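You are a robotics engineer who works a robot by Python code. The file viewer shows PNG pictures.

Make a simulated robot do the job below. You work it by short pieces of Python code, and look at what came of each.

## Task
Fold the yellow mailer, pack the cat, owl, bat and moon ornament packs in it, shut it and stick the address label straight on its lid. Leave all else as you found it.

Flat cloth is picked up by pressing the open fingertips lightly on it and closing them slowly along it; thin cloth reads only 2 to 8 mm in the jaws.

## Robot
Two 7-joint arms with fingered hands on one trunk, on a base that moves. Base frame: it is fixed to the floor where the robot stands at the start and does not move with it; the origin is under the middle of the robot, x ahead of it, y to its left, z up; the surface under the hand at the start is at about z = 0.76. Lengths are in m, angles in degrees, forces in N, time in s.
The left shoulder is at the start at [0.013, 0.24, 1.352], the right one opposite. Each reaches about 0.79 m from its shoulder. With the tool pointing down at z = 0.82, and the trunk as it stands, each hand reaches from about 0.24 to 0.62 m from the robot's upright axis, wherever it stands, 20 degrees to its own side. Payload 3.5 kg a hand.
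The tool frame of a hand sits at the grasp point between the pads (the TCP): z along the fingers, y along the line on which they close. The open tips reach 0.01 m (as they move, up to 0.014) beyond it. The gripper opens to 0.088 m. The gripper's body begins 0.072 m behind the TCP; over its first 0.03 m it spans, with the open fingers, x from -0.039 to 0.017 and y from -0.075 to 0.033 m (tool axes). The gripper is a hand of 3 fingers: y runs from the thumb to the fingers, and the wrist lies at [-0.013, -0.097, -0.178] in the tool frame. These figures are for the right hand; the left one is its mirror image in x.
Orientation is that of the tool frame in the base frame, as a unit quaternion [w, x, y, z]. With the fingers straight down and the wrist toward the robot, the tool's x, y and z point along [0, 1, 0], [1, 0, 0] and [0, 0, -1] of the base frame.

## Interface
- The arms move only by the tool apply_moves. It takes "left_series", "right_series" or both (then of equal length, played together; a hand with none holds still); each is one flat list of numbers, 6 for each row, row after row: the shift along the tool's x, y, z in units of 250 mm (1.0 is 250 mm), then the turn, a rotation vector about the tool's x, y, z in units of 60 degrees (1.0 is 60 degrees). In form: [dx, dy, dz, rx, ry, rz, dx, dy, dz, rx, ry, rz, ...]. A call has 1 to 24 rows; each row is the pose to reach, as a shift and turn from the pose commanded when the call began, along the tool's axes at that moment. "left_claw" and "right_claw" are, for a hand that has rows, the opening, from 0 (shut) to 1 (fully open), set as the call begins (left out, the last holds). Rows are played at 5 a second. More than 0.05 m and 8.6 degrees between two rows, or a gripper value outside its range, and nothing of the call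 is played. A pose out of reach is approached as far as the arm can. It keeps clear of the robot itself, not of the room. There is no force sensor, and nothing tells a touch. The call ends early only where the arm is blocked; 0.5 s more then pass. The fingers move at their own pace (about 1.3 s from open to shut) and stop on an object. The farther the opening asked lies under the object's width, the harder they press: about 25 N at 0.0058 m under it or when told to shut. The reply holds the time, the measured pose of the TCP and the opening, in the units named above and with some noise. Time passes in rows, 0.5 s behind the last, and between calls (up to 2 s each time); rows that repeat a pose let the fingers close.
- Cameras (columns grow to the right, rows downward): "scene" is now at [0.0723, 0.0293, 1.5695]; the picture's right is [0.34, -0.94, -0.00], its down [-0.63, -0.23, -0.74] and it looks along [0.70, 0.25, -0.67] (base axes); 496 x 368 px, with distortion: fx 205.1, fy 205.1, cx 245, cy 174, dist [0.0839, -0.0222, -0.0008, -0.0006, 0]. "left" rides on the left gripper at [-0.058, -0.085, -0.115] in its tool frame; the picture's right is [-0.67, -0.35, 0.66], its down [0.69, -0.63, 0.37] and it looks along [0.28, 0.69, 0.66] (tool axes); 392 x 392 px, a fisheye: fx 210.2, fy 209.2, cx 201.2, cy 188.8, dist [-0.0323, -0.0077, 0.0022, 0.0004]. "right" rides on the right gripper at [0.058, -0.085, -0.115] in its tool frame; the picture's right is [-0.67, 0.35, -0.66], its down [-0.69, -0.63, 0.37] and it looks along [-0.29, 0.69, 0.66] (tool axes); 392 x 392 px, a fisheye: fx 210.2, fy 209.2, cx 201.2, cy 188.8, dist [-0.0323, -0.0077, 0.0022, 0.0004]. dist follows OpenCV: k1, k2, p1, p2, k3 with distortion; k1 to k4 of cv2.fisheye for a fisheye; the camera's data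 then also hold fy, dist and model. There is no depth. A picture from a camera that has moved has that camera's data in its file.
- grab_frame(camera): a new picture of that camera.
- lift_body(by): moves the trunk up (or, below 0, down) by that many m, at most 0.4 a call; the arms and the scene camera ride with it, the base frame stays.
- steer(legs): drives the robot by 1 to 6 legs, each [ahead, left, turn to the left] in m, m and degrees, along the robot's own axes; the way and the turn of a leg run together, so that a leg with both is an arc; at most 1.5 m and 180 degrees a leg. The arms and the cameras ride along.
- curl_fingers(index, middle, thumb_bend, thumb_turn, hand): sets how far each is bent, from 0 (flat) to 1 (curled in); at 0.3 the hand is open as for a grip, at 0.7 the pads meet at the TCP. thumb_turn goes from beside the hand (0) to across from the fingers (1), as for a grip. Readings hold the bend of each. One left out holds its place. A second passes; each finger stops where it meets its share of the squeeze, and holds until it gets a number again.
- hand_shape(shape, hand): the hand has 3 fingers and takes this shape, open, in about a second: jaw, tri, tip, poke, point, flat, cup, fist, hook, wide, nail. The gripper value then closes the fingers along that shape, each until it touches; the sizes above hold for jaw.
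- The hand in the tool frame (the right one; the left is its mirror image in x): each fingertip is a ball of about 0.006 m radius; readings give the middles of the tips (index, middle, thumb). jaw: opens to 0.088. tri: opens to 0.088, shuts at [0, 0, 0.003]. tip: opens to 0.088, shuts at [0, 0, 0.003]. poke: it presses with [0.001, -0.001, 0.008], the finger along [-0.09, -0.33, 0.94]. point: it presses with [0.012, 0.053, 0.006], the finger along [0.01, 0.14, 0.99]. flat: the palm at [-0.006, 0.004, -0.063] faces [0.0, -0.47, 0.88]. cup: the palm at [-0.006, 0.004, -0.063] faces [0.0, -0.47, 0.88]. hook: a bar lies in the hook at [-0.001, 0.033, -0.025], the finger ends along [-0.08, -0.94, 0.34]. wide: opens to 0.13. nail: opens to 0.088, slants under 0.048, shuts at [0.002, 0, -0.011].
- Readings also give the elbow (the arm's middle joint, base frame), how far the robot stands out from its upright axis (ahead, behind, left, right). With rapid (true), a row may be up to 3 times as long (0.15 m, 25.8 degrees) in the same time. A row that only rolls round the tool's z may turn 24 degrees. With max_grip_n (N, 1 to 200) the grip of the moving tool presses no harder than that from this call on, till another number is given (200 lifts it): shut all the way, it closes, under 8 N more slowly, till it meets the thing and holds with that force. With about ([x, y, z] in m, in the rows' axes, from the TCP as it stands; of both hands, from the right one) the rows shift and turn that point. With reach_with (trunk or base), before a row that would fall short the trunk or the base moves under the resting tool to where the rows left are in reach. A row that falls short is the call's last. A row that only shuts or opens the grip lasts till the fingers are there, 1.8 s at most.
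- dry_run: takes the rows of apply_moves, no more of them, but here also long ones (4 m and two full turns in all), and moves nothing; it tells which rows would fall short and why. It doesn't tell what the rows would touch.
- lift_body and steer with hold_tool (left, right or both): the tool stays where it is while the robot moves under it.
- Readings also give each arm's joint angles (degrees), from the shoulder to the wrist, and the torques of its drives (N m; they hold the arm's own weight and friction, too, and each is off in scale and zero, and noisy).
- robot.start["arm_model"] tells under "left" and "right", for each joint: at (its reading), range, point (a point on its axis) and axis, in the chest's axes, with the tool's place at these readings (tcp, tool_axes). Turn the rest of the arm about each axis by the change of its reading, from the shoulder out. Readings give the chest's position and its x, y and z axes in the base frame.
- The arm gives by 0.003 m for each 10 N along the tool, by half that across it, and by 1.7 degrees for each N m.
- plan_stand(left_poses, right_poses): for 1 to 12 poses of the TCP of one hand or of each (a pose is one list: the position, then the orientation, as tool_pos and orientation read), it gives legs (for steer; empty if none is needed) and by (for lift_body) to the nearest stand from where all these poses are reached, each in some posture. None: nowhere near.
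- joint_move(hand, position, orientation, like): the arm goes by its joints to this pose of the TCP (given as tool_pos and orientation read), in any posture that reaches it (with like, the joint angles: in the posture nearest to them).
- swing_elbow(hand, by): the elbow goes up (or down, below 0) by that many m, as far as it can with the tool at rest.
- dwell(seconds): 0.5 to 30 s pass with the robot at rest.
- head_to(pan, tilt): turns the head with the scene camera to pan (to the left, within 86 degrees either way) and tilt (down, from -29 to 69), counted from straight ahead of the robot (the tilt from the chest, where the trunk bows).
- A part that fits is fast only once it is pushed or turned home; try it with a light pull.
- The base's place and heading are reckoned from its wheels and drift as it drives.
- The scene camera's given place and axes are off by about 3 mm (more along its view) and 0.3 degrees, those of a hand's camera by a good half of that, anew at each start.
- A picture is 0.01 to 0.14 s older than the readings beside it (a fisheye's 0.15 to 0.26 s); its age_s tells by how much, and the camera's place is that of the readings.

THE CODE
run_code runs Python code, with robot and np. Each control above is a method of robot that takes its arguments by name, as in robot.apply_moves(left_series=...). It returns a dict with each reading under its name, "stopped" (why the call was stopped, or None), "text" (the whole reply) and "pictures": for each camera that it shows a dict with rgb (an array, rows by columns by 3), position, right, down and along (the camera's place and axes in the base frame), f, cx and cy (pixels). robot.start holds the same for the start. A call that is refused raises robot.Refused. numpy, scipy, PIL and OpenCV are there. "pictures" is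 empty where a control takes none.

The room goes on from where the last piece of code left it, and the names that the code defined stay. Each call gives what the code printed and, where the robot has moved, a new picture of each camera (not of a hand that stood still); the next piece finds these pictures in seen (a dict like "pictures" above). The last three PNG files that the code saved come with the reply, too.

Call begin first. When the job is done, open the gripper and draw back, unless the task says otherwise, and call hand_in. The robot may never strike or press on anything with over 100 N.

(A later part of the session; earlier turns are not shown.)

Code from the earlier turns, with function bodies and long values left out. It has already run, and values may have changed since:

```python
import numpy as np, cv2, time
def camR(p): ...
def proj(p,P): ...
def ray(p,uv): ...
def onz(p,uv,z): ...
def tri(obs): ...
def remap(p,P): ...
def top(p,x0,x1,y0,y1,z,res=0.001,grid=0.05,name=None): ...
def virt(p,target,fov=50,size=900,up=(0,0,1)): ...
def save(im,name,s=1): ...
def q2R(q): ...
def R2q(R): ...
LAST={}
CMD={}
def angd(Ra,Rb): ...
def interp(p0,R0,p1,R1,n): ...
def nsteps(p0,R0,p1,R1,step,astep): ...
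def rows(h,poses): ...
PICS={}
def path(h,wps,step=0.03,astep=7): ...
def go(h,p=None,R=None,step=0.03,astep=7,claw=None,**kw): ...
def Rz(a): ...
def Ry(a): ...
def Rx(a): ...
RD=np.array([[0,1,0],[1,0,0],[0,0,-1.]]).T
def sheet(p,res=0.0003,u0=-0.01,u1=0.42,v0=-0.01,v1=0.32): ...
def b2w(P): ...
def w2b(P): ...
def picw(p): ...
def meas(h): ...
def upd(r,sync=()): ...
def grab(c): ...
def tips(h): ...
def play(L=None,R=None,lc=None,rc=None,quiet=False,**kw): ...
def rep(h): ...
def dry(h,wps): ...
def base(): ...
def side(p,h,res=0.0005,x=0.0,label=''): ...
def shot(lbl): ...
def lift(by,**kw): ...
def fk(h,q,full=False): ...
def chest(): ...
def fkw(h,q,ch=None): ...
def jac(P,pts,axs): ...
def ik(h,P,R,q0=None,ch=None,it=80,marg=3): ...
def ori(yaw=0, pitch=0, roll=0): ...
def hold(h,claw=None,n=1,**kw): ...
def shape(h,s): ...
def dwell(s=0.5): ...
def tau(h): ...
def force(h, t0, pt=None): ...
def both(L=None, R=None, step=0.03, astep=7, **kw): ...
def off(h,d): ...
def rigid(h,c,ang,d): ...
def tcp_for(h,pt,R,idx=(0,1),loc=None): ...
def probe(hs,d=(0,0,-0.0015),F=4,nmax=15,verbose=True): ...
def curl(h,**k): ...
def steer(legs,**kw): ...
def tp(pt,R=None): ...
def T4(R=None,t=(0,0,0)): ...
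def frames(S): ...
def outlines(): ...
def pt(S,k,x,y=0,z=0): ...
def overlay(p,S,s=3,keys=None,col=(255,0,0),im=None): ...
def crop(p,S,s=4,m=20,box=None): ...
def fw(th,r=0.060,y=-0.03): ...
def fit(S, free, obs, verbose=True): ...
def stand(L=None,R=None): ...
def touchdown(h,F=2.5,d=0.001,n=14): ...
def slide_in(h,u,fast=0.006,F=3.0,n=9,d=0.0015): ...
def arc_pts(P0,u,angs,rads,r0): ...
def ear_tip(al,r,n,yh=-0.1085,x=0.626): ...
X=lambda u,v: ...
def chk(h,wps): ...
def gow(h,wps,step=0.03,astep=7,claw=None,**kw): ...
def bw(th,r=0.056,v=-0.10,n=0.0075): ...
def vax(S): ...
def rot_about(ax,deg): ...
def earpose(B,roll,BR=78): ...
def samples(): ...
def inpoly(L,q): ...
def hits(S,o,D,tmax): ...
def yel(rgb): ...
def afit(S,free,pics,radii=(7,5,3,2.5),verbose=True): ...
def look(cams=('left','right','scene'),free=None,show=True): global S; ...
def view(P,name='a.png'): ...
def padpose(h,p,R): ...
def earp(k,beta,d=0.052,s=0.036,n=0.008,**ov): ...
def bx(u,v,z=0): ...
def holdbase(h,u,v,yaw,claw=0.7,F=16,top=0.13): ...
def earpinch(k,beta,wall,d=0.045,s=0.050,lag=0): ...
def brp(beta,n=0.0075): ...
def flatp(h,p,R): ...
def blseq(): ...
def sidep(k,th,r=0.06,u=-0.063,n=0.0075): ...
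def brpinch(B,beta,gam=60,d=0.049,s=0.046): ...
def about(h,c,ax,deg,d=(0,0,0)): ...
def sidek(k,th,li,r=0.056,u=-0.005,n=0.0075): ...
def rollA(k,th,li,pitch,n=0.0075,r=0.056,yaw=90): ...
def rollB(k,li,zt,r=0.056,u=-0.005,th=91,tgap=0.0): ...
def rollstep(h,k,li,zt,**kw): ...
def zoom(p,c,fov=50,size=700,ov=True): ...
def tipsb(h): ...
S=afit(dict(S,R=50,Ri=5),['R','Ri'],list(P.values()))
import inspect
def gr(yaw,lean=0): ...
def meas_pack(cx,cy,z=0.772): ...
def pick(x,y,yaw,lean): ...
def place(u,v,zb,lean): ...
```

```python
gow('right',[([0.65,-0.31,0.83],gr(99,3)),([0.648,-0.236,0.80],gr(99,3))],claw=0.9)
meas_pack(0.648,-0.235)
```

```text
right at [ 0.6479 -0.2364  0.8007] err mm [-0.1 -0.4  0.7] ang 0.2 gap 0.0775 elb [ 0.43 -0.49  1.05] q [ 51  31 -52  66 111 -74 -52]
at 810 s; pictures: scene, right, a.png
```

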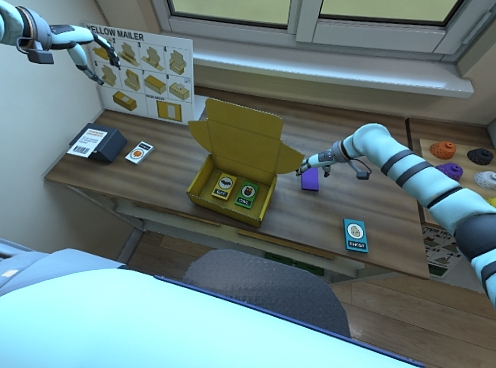

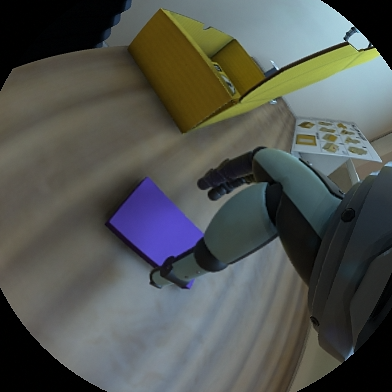

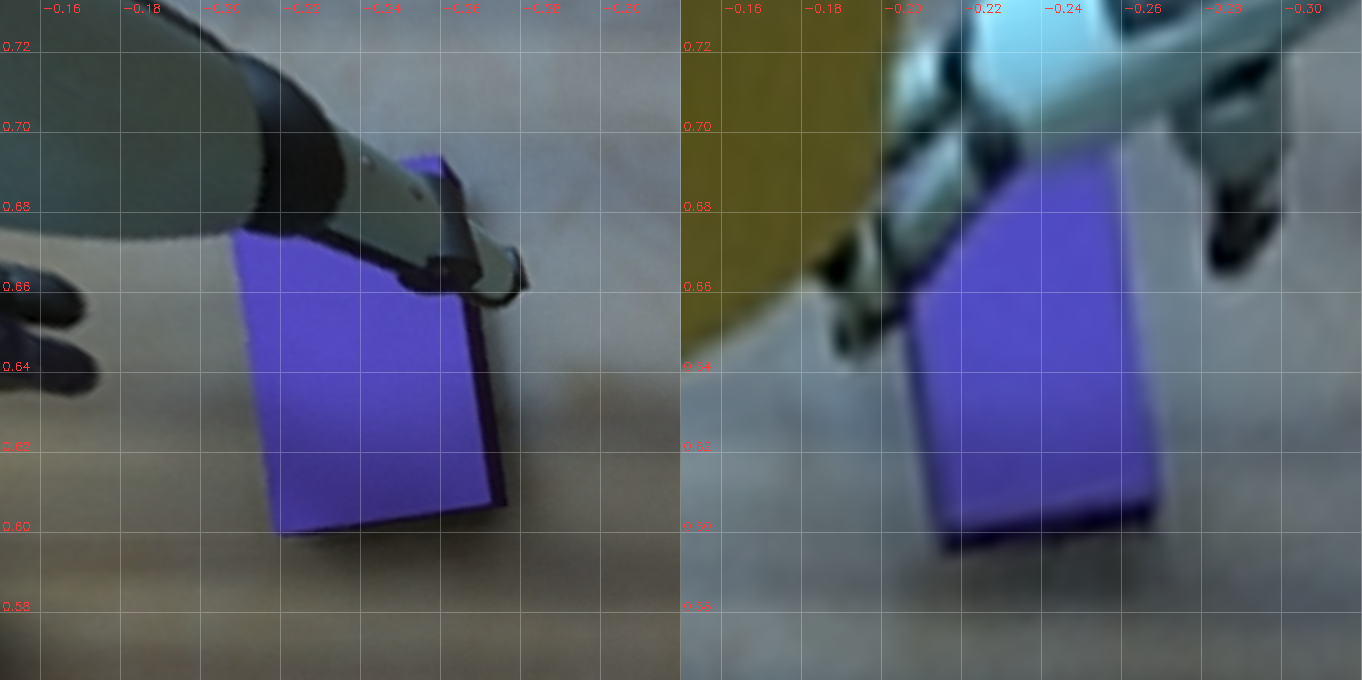

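```python
Rr=gr(98.5,1)
gow('right',[([0.6455,-0.239,0.79],Rr)],claw=0.82)
gow('right',[([0.6455,-0.239,0.7725],Rr)],step=0.01)
touchdown('right')
go('right',off('right',(0,0,0.001)))
hold('right',0.0,n=3,max_grip_n=12); rep('right'); print(tips('right'))
gow('right',[(off('right',(0,0,0.02)),None)],step=0.007)
dwell(1.5); rr=grab('right'); save(rr,'a.png',2.2); print(LAST['right_fingertips'],LAST['right_finger_gap'])
```

```text
right at [ 0.6453 -0.2403  0.7914] err mm [-0.2 -1.3  1.4] ang 0.4 gap 0.0715 elb [ 0.43 -0.48  1.04] q [ 51  30 -52  63 113 -76 -53]
right at [ 0.6441 -0.2399  0.7733] err mm [-1.4 -0.9  0.8] ang 0.4 gap 0.0715 elb [ 0.43 -0.47  1.03] q [ 50  28 -51  60 112 -75 -56]
touch [[ 0.6349 -0.1988  0.7658]
 [ 0.649  -0.1975  0.7662]
 [ 0.6514 -0.2815  0.7659]] [ 0.2  0.2 -3.5]
right at [ 0.6458 -0.2393  0.7694] err mm [ 0.3 -0.3  1.9] ang 0.3 gap 0.0713 elb [ 0.43 -0.47  1.03] q [ 50  27 -51  58 112 -75 -58]
right at [ 0.6455 -0.2395  0.7689] err mm [-0.  -0.5  1.4] ang 0.3 gap 0.0541 elb [ 0.43 -0.47  1.03] q [ 50  27 -51  58 112 -75 -58]
[[ 0.6364 -0.2088  0.7655]
 [ 0.6494 -0.2068  0.766 ]
 [ 0.6507 -0.275   0.7659]]
right at [ 0.6453 -0.2394  0.7882] err mm [-0.2 -0.4  0.7] ang 0.1 gap 0.0496 elb [ 0.43 -0.48  1.04] q [ 50  30 -51  63 112 -76 -53]
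[[0.0051, 0.0295, 0.0028], [-0.0086, 0.0318, 0.0032], [-0.0001, -0.0325, 0.0024]] 0.0496
at 818 s; pictures: scene, right, a.png
```

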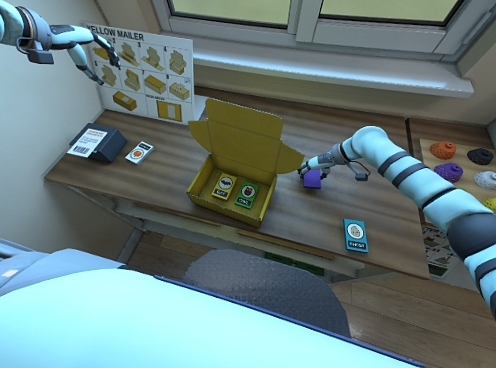

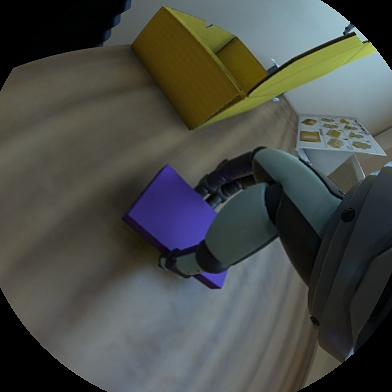

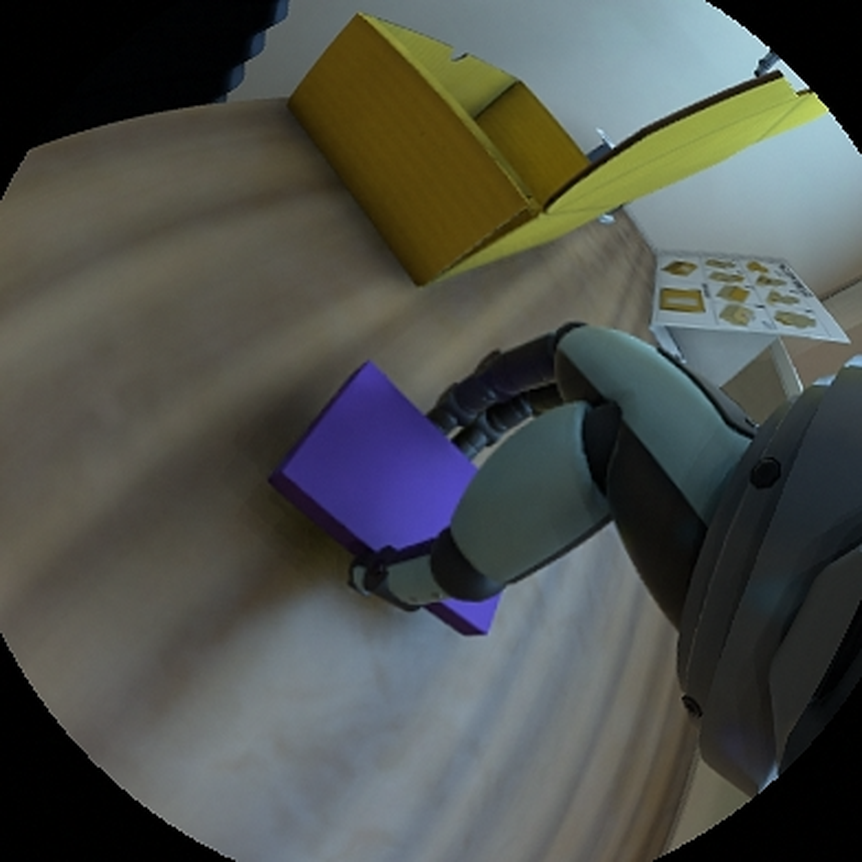

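```python
def held():
    g=LAST['right_finger_gap']
    if g<0.04: raise RuntimeError('lost %.3f'%g)
Rp=gr(90+S['yaw'],1)
gow('right',[([0.63,-0.265,0.79],gr(95,1)),([0.51,-0.25,0.795],Rp)],step=0.015); held()
gow('right',[([0.51,-0.22,0.868],Rp),(bx(0.002,-0.04,0.108),Rp)],step=0.015); held()
e=meas('right')[0]-CMD['right'][0]; e[2]=0
gow('right',[(bx(0.008,-0.04,0.07)-e/2,Rp),(bx(0.008,-0.04,0.031)-e/2,Rp)],step=0.012); held()
touchdown('right',F=2.0,d=0.0015,n=10)
hold('right',0.76,n=4); rep('right')
gow('right',[(bx(0.004,-0.04,0.13),Rp)],step=0.025)
gow('right',[([0.50,-0.24,0.95],gr(70,3))],step=0.035)
P=look(('right','scene'),free=['x','y','yaw'])
```

```text
right at [ 0.5101 -0.2503  0.7972] err mm [ 0.1 -0.3  2.2] ang 0.3 gap 0.0496 elb [ 0.34 -0.58  1.02] q [ 32  47 -54 108  83 -60 -16]
right at [ 0.5211 -0.0372  0.8698] err mm [ 0.4 -0.2  1.8] ang 0.3 gap 0.0498 elb [ 0.43 -0.41  1.03] q [ 53  17 -62  96  74 -72  14]
right at [ 0.5275 -0.0357  0.793 ] err mm [1.1 2.  2. ] ang 0.3 gap 0.0498 elb [ 0.41 -0.4   1.  ] q [ 48  14 -64  83  69 -61   1]
touch [[ 0.5249 -0.0068  0.7826]
 [ 0.5392 -0.0083  0.782 ]
 [ 0.5228 -0.0698  0.7828]] [-0.4  0.  -3.6]
right at [ 0.526  -0.0361  0.784 ] err mm [-0.4  1.6  3.5] ang 0.2 gap 0.068 elb [ 0.41 -0.4   1.  ] q [ 47  13 -64  82  69 -60  -1]
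right at [ 0.5243 -0.0376  0.8924] err mm [ 1.6 -0.3  2.4] ang 0.2 gap 0.0681 elb [ 0.44 -0.41  1.04] q [ 55  18 -60  97  76 -75  16]
right at [ 0.5012 -0.2402  0.9533] err mm [ 1.2 -0.2  3.3] ang 0.2 gap 0.0681 elb [ 0.37 -0.6   1.09] q [ 42  56 -46 132  83 -76  26]
{'x': 0.5222, 'y': 0.0037, 'yaw': -6.5} n [287, 315] med px 0.57
at 836 s; pictures: scene, right, a.png
```

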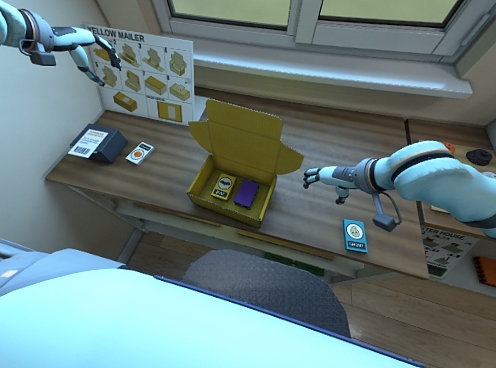

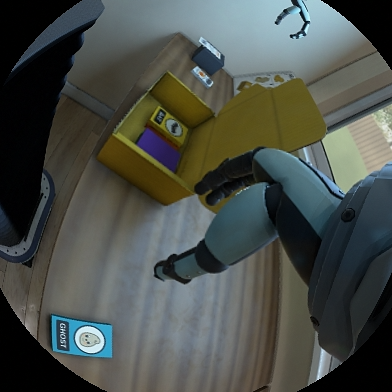

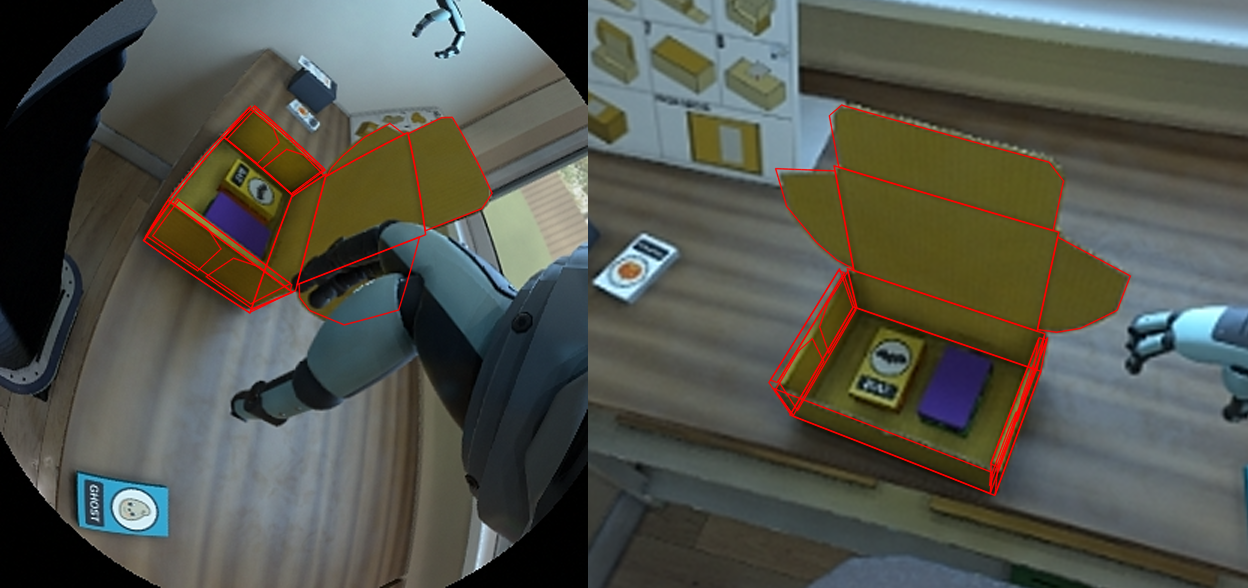

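```python
gow('right',[([0.52,-0.27,1.00],gr(60,0))],step=0.035)
gow('left',[([0.52,0.30,1.02],ori(-40,0))],step=0.035)
b,hd=base(); print(b,hd)
steer([[0.075-b[0],0.0-b[1],-hd-3]],hold_tool='both')
upd(robot.head_to(pan=0,tilt=52))
print(base(),chest()[0]); rep('left'); rep('right')
P=look(free=['x','y','yaw','B','lid','T','DL','DR'])
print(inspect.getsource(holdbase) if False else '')
```

```text
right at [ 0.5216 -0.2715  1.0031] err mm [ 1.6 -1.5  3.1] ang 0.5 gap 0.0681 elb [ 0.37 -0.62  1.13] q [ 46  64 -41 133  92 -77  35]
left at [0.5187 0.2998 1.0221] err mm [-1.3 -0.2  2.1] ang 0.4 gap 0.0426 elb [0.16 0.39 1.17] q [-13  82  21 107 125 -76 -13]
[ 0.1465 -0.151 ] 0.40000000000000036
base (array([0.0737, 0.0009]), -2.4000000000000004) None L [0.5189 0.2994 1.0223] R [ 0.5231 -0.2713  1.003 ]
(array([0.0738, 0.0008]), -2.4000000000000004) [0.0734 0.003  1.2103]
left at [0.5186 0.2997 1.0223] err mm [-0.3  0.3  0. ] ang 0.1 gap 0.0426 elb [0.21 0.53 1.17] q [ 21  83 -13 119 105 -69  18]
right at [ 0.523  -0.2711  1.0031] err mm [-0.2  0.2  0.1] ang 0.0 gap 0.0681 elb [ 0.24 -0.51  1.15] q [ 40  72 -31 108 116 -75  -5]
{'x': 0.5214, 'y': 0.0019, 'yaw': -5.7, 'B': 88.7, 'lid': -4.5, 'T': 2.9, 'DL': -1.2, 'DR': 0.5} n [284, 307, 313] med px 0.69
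at 843 s; pictures: scene, right, left, a.png
```

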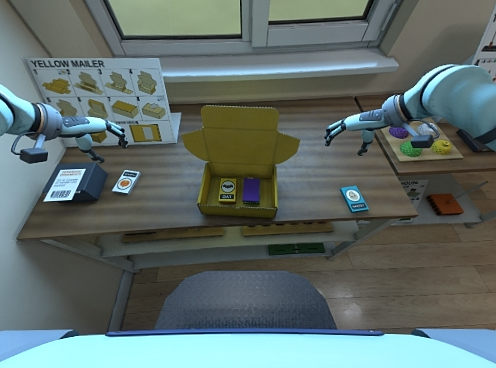

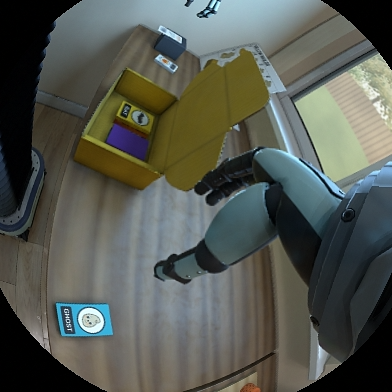

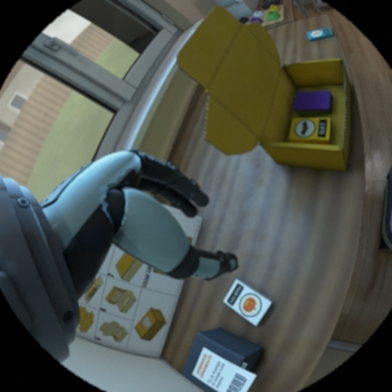

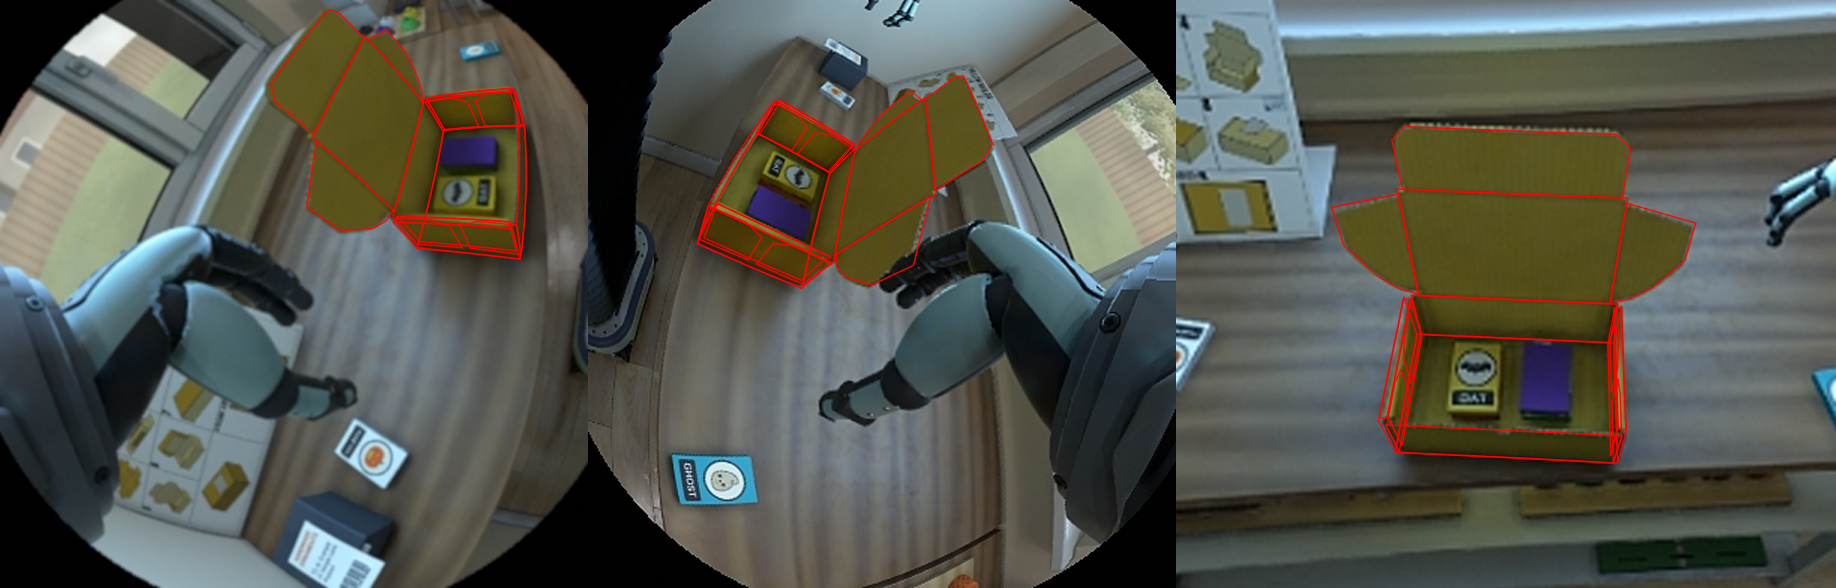

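```python
def holdpack(h,u,v,yaw,F=13):
    Rr=ori(S['yaw']+yaw)
    sg=1 if h=='left' else -1
    gow(h,[(bx(-0.04,sg*0.16,0.24),ori(S['yaw']+yaw-sg*10)),(bx(u-0.015,v,0.13),Rr),(bx(u,v,0.075),Rr)],claw=0.45,max_grip_n=200)
    gow(h,[(bx(u,v,0.041),Rr)],step=0.012)
    probe([h],(0,0,-0.0015),F)
    rep(h); print(tipsb(h))
shape('right','point')
holdpack('left',0.004,0.037,-8)
dwell(1)
print(LAST['right_fingertips'],LAST['right_bend'])
P=look(free=['x','y','yaw','lid'])
```

```text
left at [0.5298 0.0368 0.8343] err mm [ 0.7 -1.5 -0.7] ang 0.1 gap 0.0398 elb [0.33 0.34 1.01] q [ 42  32 -59 107  42 -91  90]
left at [0.5295 0.0379 0.8004] err mm [ 0.5 -0.4 -0.6] ang 0.1 gap 0.0398 elb [0.33 0.34 1.  ] q [ 41  31 -62 102  38 -85  89]
left tip [0.7968 0.7968 0.7967] F [ 0.7 -0.2 -1. ]
left tip [0.7945 0.7945 0.7944] F [ 0.6 -0.1 -1. ]
left tip [0.7938 0.7938 0.7937] F [-0.   0.5 -1. ]
left tip [0.7935 0.7935 0.7934] F [ 1.2 -0.4 -5. ]
left tip [0.7934 0.7934 0.7933] F [ 0.9  0.  -6.7]
left tip [0.7946 0.795  0.7952] F [-0.6  0.  -9.2]
left tip [0.7922 0.7933 0.7934] F [  2.8  -0.3 -14. ]
left at [0.5301 0.0381 0.7958] err mm [ 1.1 -0.3  5.3] ang 0.4 gap 0.0402 elb [0.33 0.34 1.  ] q [ 41  31 -63 101  36 -83  89]
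[[ 0.0292  0.0281  0.0307]
 [ 0.031   0.0427  0.0318]
 [-0.0212  0.0402  0.0319]]
[[0.0105, 0.0529, 0.0], [-0.0077, -0.0066, -0.0492], [0.0151, 0.0256, -0.0229]] [0.28, 1.0, 0.98, 0.87]
{'x': 0.522, 'y': 0.0037, 'yaw': -6.4, 'lid': -3.9} n [86, 308, 248] med px 0.53
at 854 s; pictures: scene, right, left, a.png
```

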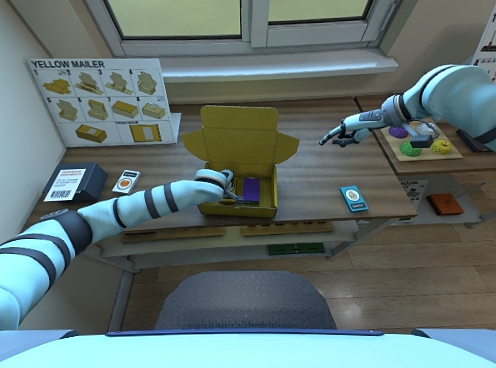

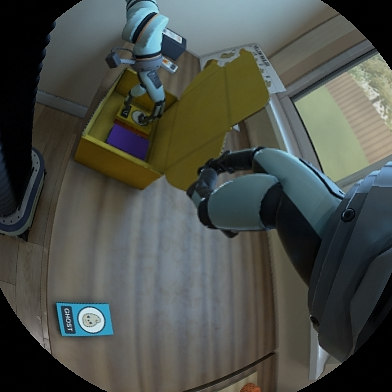

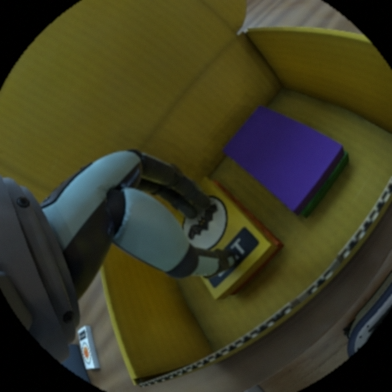

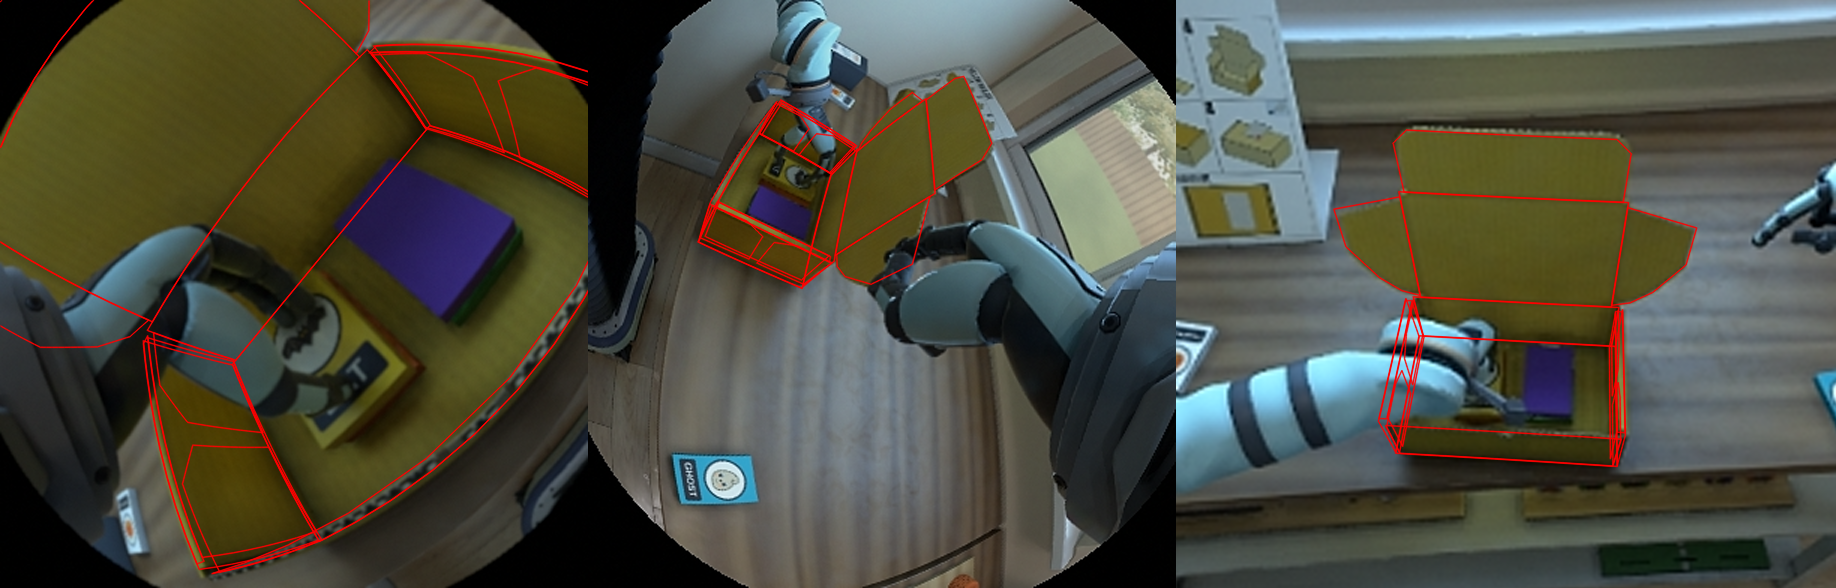

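```python
curl('right',thumb_bend=0.35,thumb_turn=1.0)
IDX={'right':np.array([0.0105,0.0529,0.0]),'left':np.array([-0.0105,0.0529,0.0])}
def rodpose(h,u,v,z,yaw,lean=0):
    sg=-1 if h=='right' else 1
    R=Rz(S['yaw']-sg*yaw)@Rx(sg*lean)@RD
    return (bx(u,v,z)-R@IDX[h],R)
def flap_wp(h,th,rho=0.052,z=0.107):
    sg=-1 if h=='right' else 1
    D=th+9; du=-0.013*np.cos(np.radians(D))*np.clip(D/38,0,1)
    u=0.083+du-rho*np.sin(np.radians(th)); v=sg*(0.109+rho*np.cos(np.radians(th)))
    return rodpose(h,u,v,z,np.interp(th,[0,110],[95,60]),4)
h='right'
W=[rodpose(h,0.06,-0.27,0.17,80,4),rodpose(h,0.11,-0.23,0.115,95,4),flap_wp(h,-25)]
print(dry(h,W+[flap_wp(h,t) for t in range(-10,121,13)]))
gow(h,W,step=0.025)
P=look(free=['lid','DR'])
```

```text
every row is in reach
right at [ 0.6156 -0.214   0.8682] err mm [-2.5  2.3  0.5] ang 0.3 gap 0.0839 elb [ 0.34 -0.39  1.07] q [ 51  39 -38  64 116 -87 -50]
{'lid': -4.8, 'DR': -0.8} n [87, 302, 245] med px 0.93
at 859 s; pictures: scene, right, a.png
```

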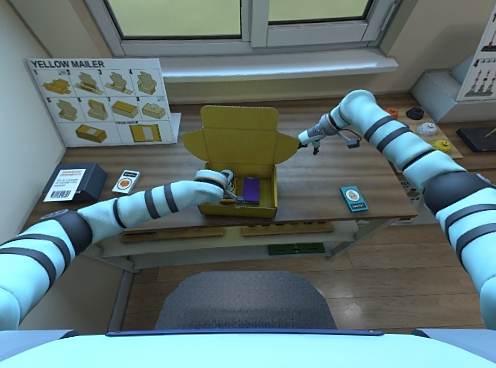

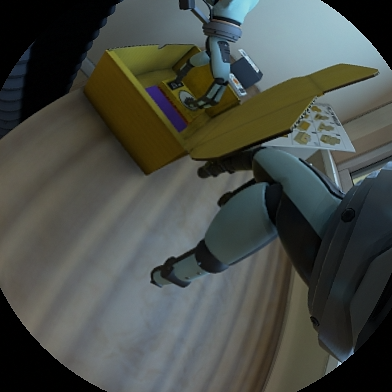

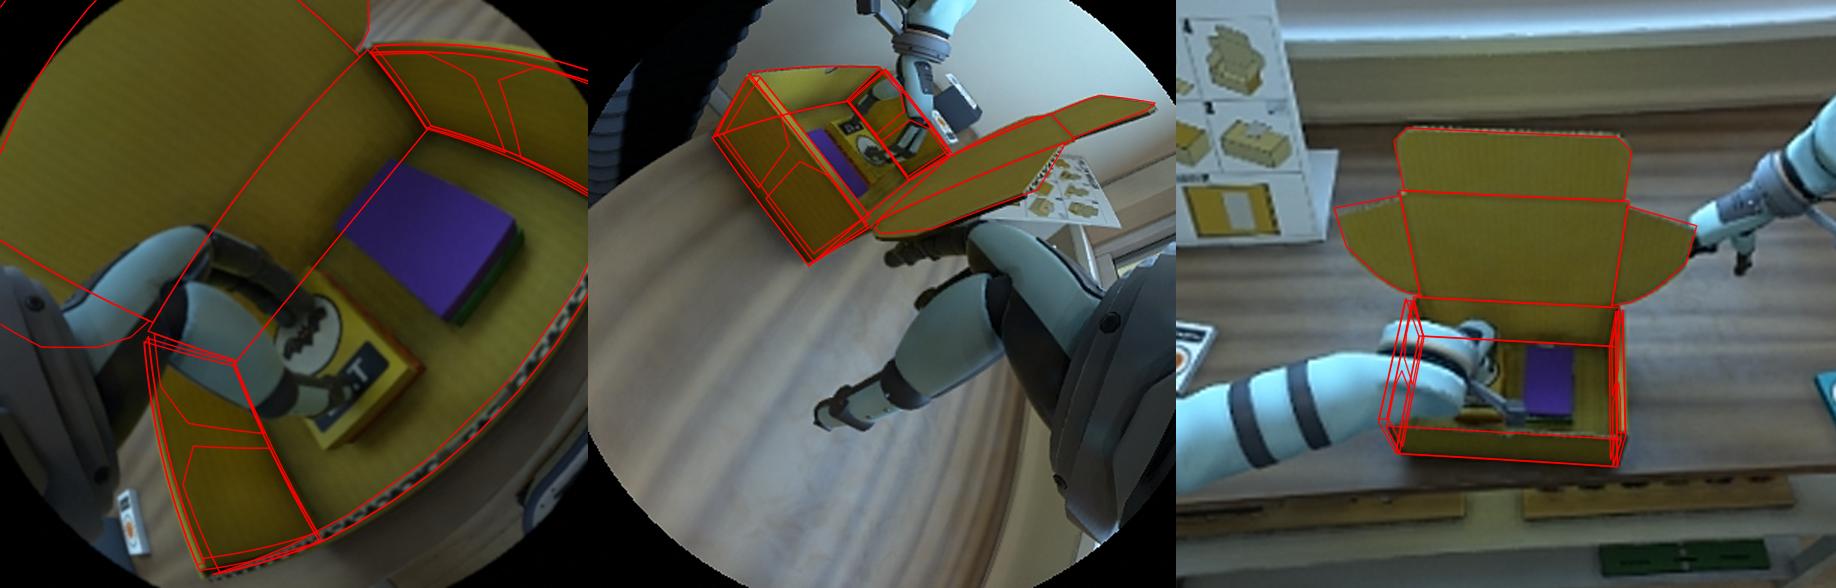

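```python
gow(h,[flap_wp(h,t) for t in range(-15,51,8)],step=0.01)
S.update(DR=55,lid=10)
P=look(free=['lid','DR','T'])
```

```text
right at [ 0.5367 -0.196   0.8665] err mm [-0.5  0.3 -1.2] ang 0.4 gap 0.0822 elb [ 0.27 -0.45  1.05] q [ 36  50 -38  98  98 -71 -22]
{'lid': 1.0, 'DR': 59.1, 'T': 1.8} n [95, 291, 259] med px 0.62
at 862 s; pictures: scene, right, a.png
```

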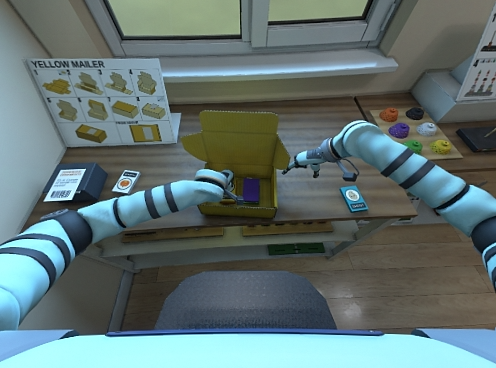

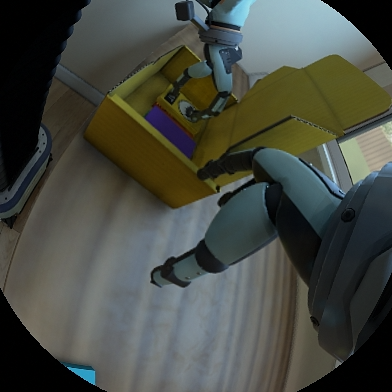

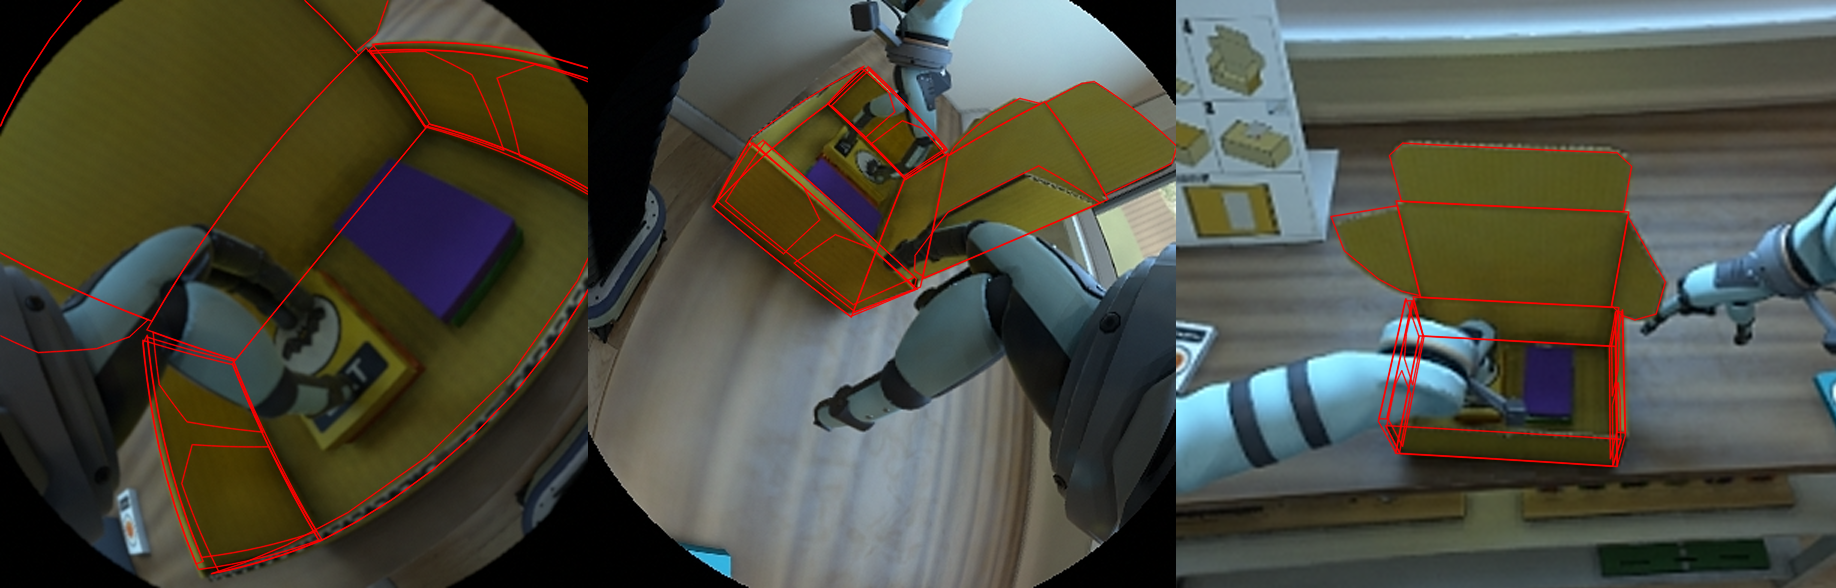

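```python
def flap_wp(h,th,rho=0.050,z=0.107):
    sg=-1 if h=='right' else 1
    D=th+9; du=-0.007*np.cos(np.radians(D))*np.clip(D/38,0,1)
    u=0.083+du-rho*np.sin(np.radians(th)); v=sg*(0.109+rho*np.cos(np.radians(th)))
    return rodpose(h,u,v,z,np.interp(th,[0,110],[95,60]),4)
gow(h,[flap_wp(h,t) for t in range(57,102,7)],step=0.01)
S.update(DR=109,lid=-7)
P=look(free=['lid','DR','T','x','y','yaw'])
```

```text
right at [ 0.5257 -0.1515  0.8671] err mm [-0.7 -0.5 -0.6] ang 0.7 gap 0.0822 elb [ 0.26 -0.43  1.03] q [ 35  46 -41 107  76 -69   8]
{'lid': -6.6, 'DR': 97.4, 'T': 3.2, 'x': 0.522, 'y': 0.0052, 'yaw': -6.6} n [106, 266, 262] med px 0.52
at 864 s; pictures: scene, right, a.png
```

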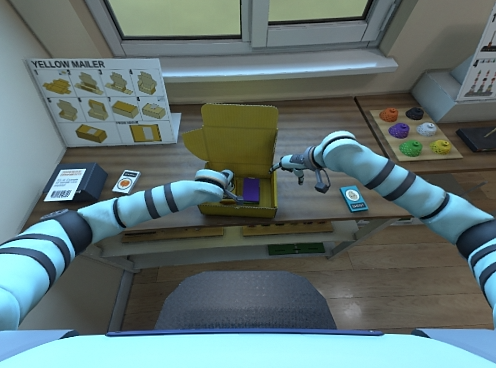

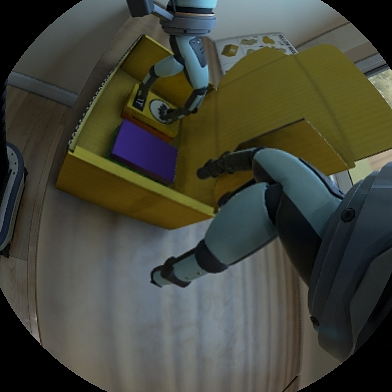

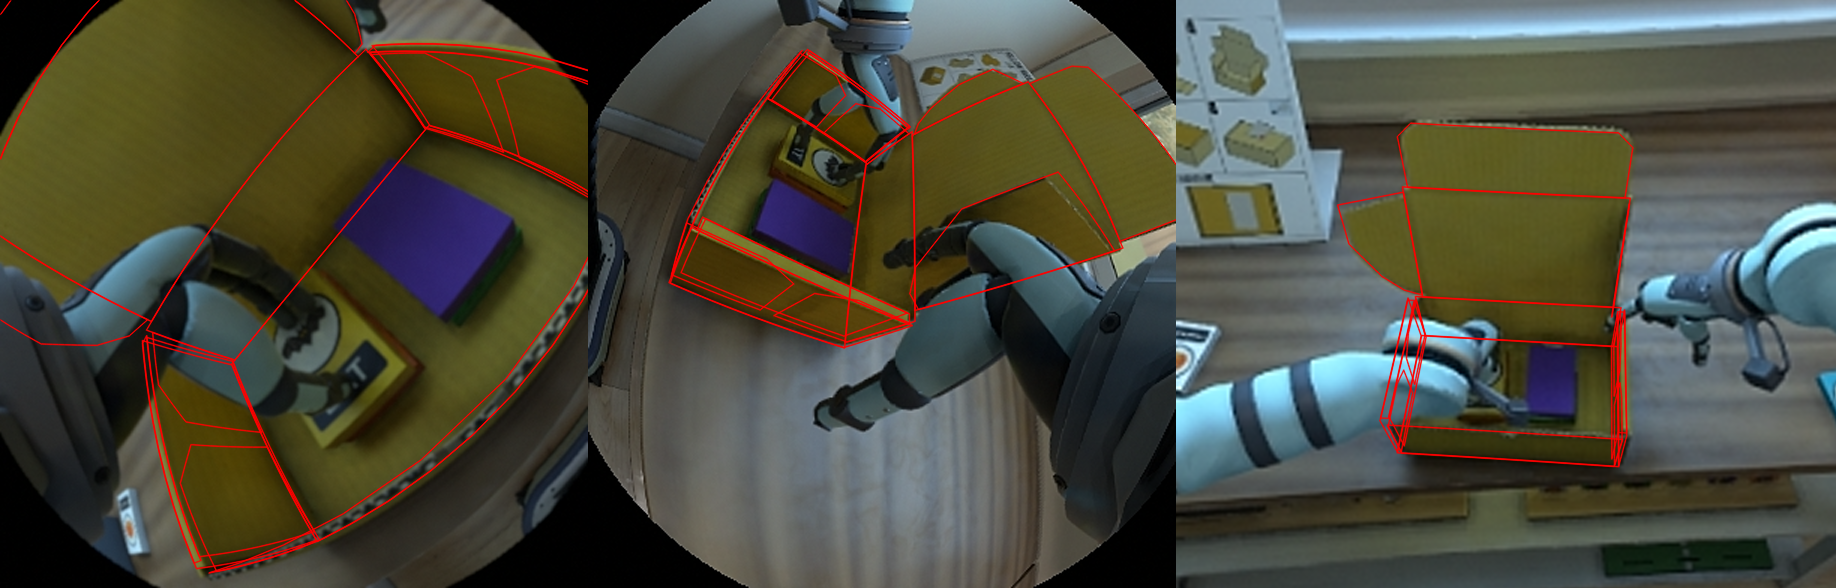

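```python
def fw(h,th,rho,z,yaw):
    sg=-1 if h=='right' else 1
    D=th+9; du=-0.007*np.cos(np.radians(D))
    return rodpose(h,0.083+du-rho*np.sin(np.radians(th)),sg*(0.109+rho*np.cos(np.radians(th))),z,yaw,4)
gow(h,[fw(h,103,0.048,0.110,64),fw(h,110,0.047,0.113,64),fw(h,116,0.047,0.115,63)],step=0.008)
S.update(DR=116,lid=-10)
P=look(free=['lid','DR','T'])
```

```text
right at [ 0.5331 -0.1376  0.8744] err mm [-2.6  0.  -1.3] ang 0.4 gap 0.0821 elb [ 0.28 -0.42  1.03] q [ 37  44 -42 106  75 -71  11]
{'lid': -12.9, 'DR': 108.4, 'T': 2.7} n [103, 246, 255] med px 0.50
at 865 s; pictures: scene, right, a.png
```

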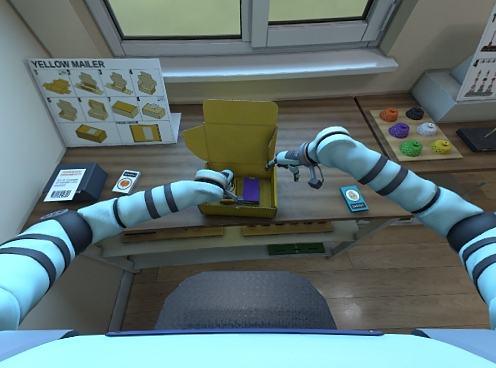

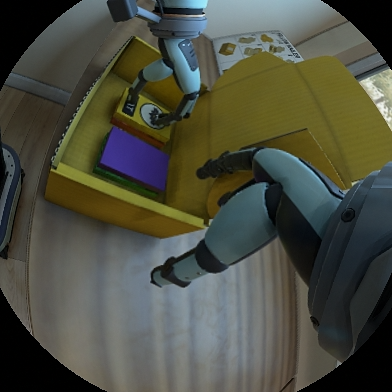

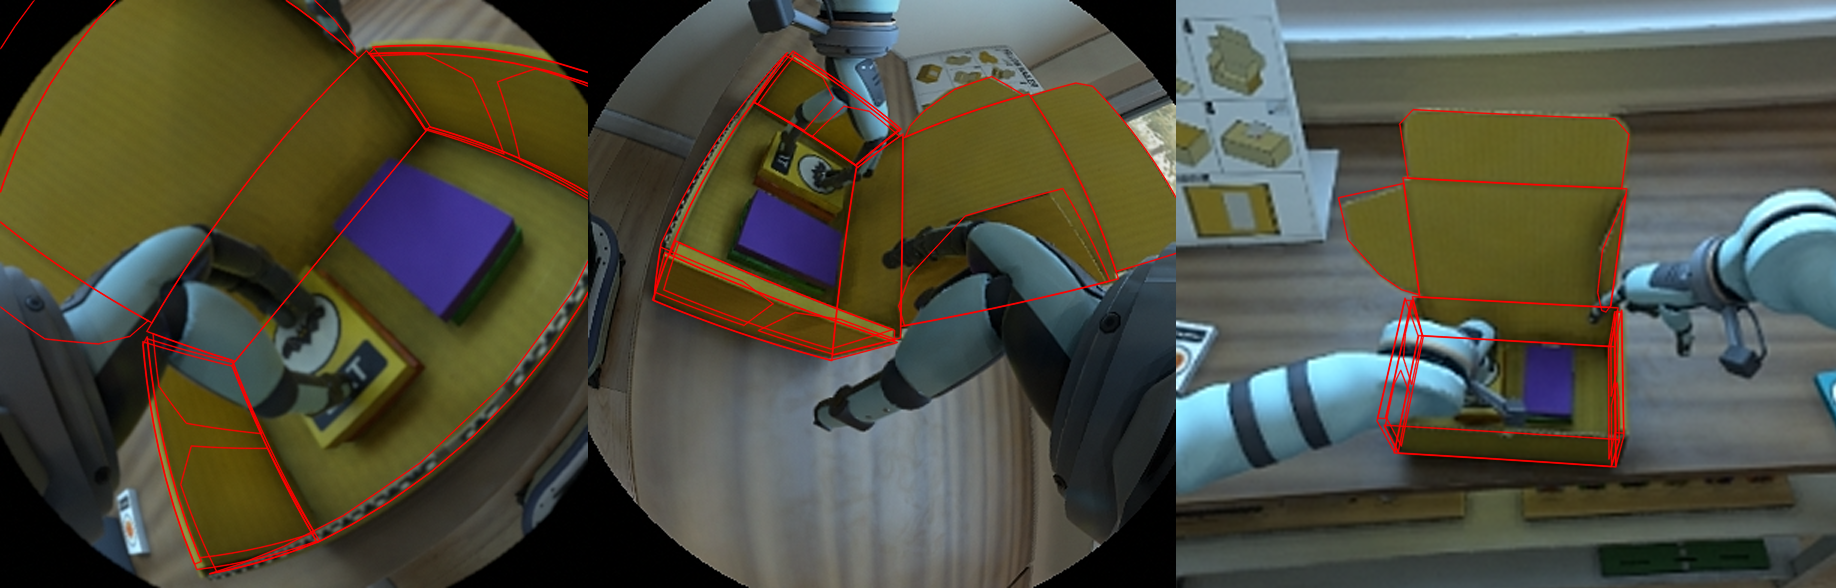

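```python
def facewp(h,D,s=0.049,d=0.066,yaw=70,lid=None,zoff=-0.0075):
    sg=-1 if h=='right' else 1; k='DR' if h=='right' else 'DL'
    S2=dict(S); S2[k]=D; S2['lid']=lid if lid is not None else -4+24*np.cos(np.radians(D))*(1 if D>90 else 0.4)
    p=pt(S2,k,s,d if h=='right' else -d,zoff)
    R=Rz(S['yaw']-sg*yaw)@Rx(sg*4)@RD
    return (p-R@IDX[h],R)
gow(h,[fw(h,100,0.048,0.115,64),fw(h,75,0.05,0.115,68),fw(h,55,0.05,0.12,70)],step=0.012)
S.update(DR=70,lid=-4)
P=look(free=['lid','DR','T'],show=False)
gow(h,[facewp(h,D) for D in (62,72,82,92,100,108,114,120)],step=0.01)
S.update(DR=118,lid=-16)
P=look(free=['lid','DR','T'])
```

```text
right at [ 0.5319 -0.1879  0.8809] err mm [1.3 0.2 0.2] ang 0.2 gap 0.0834 elb [ 0.26 -0.45  1.06] q [ 36  51 -39 105  88 -68  -6]
{'lid': -8.3, 'DR': 71.6, 'T': 6.9} n [92, 282, 256] med px 0.99
right at [ 0.55   -0.1432  0.9174] err mm [-2.2  0.4 -0.6] ang 0.3 gap 0.0809 elb [ 0.3  -0.43  1.07] q [ 45  47 -42 104  88 -73   3]
{'lid': -11.2, 'DR': 110.1, 'T': 2.8} n [101, 281, 258] med px 0.51
at 869 s; pictures: scene, right, a.png
```

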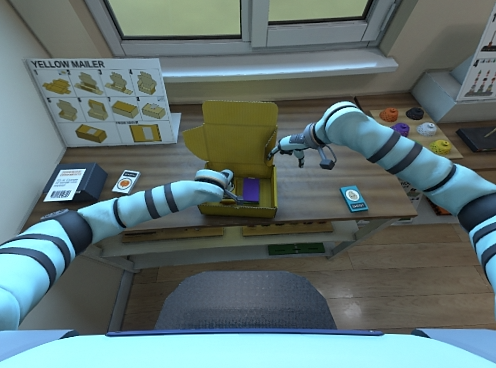

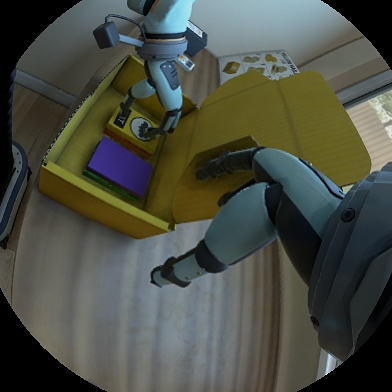

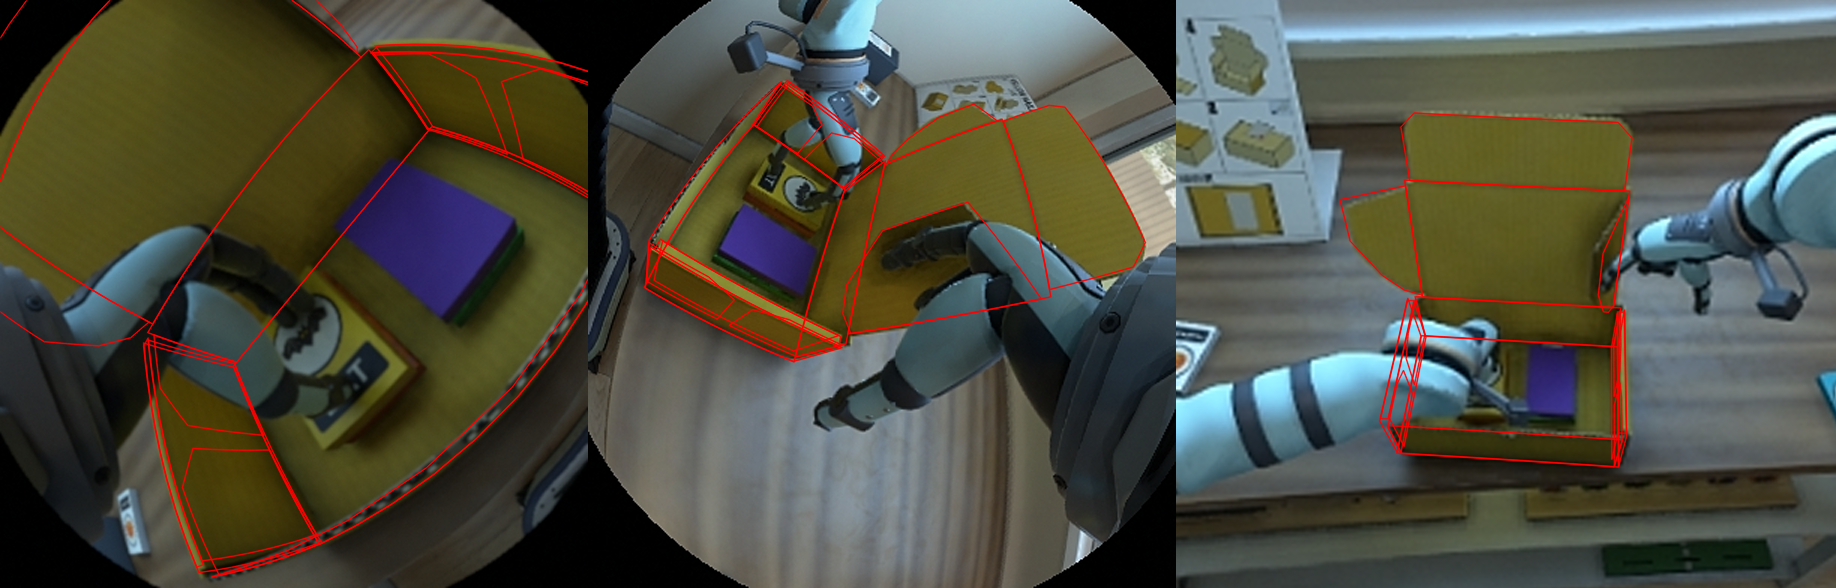

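```python
print(tipsb('right')[0],LAST['right_fingertips'][0])
gow(h,[facewp(h,D,lid=-15) for D in (125,131)],step=0.01)
S.update(DR=119,lid=-15)
P=look(free=['lid','DR','T'])
```

```text
[ 0.0506 -0.0934  0.1543] [0.0118, 0.0497, 0.0007]
right at [ 0.5557 -0.1362  0.915 ] err mm [-0.2 -0.8 -1.3] ang 0.2 gap 0.0808 elb [ 0.3  -0.42  1.06] q [ 46  46 -43 103  88 -73   4]
{'lid': -10.2, 'DR': 117.8, 'T': 2.5} n [103, 260, 257] med px 0.50
at 870 s; pictures: scene, right, a.png
```

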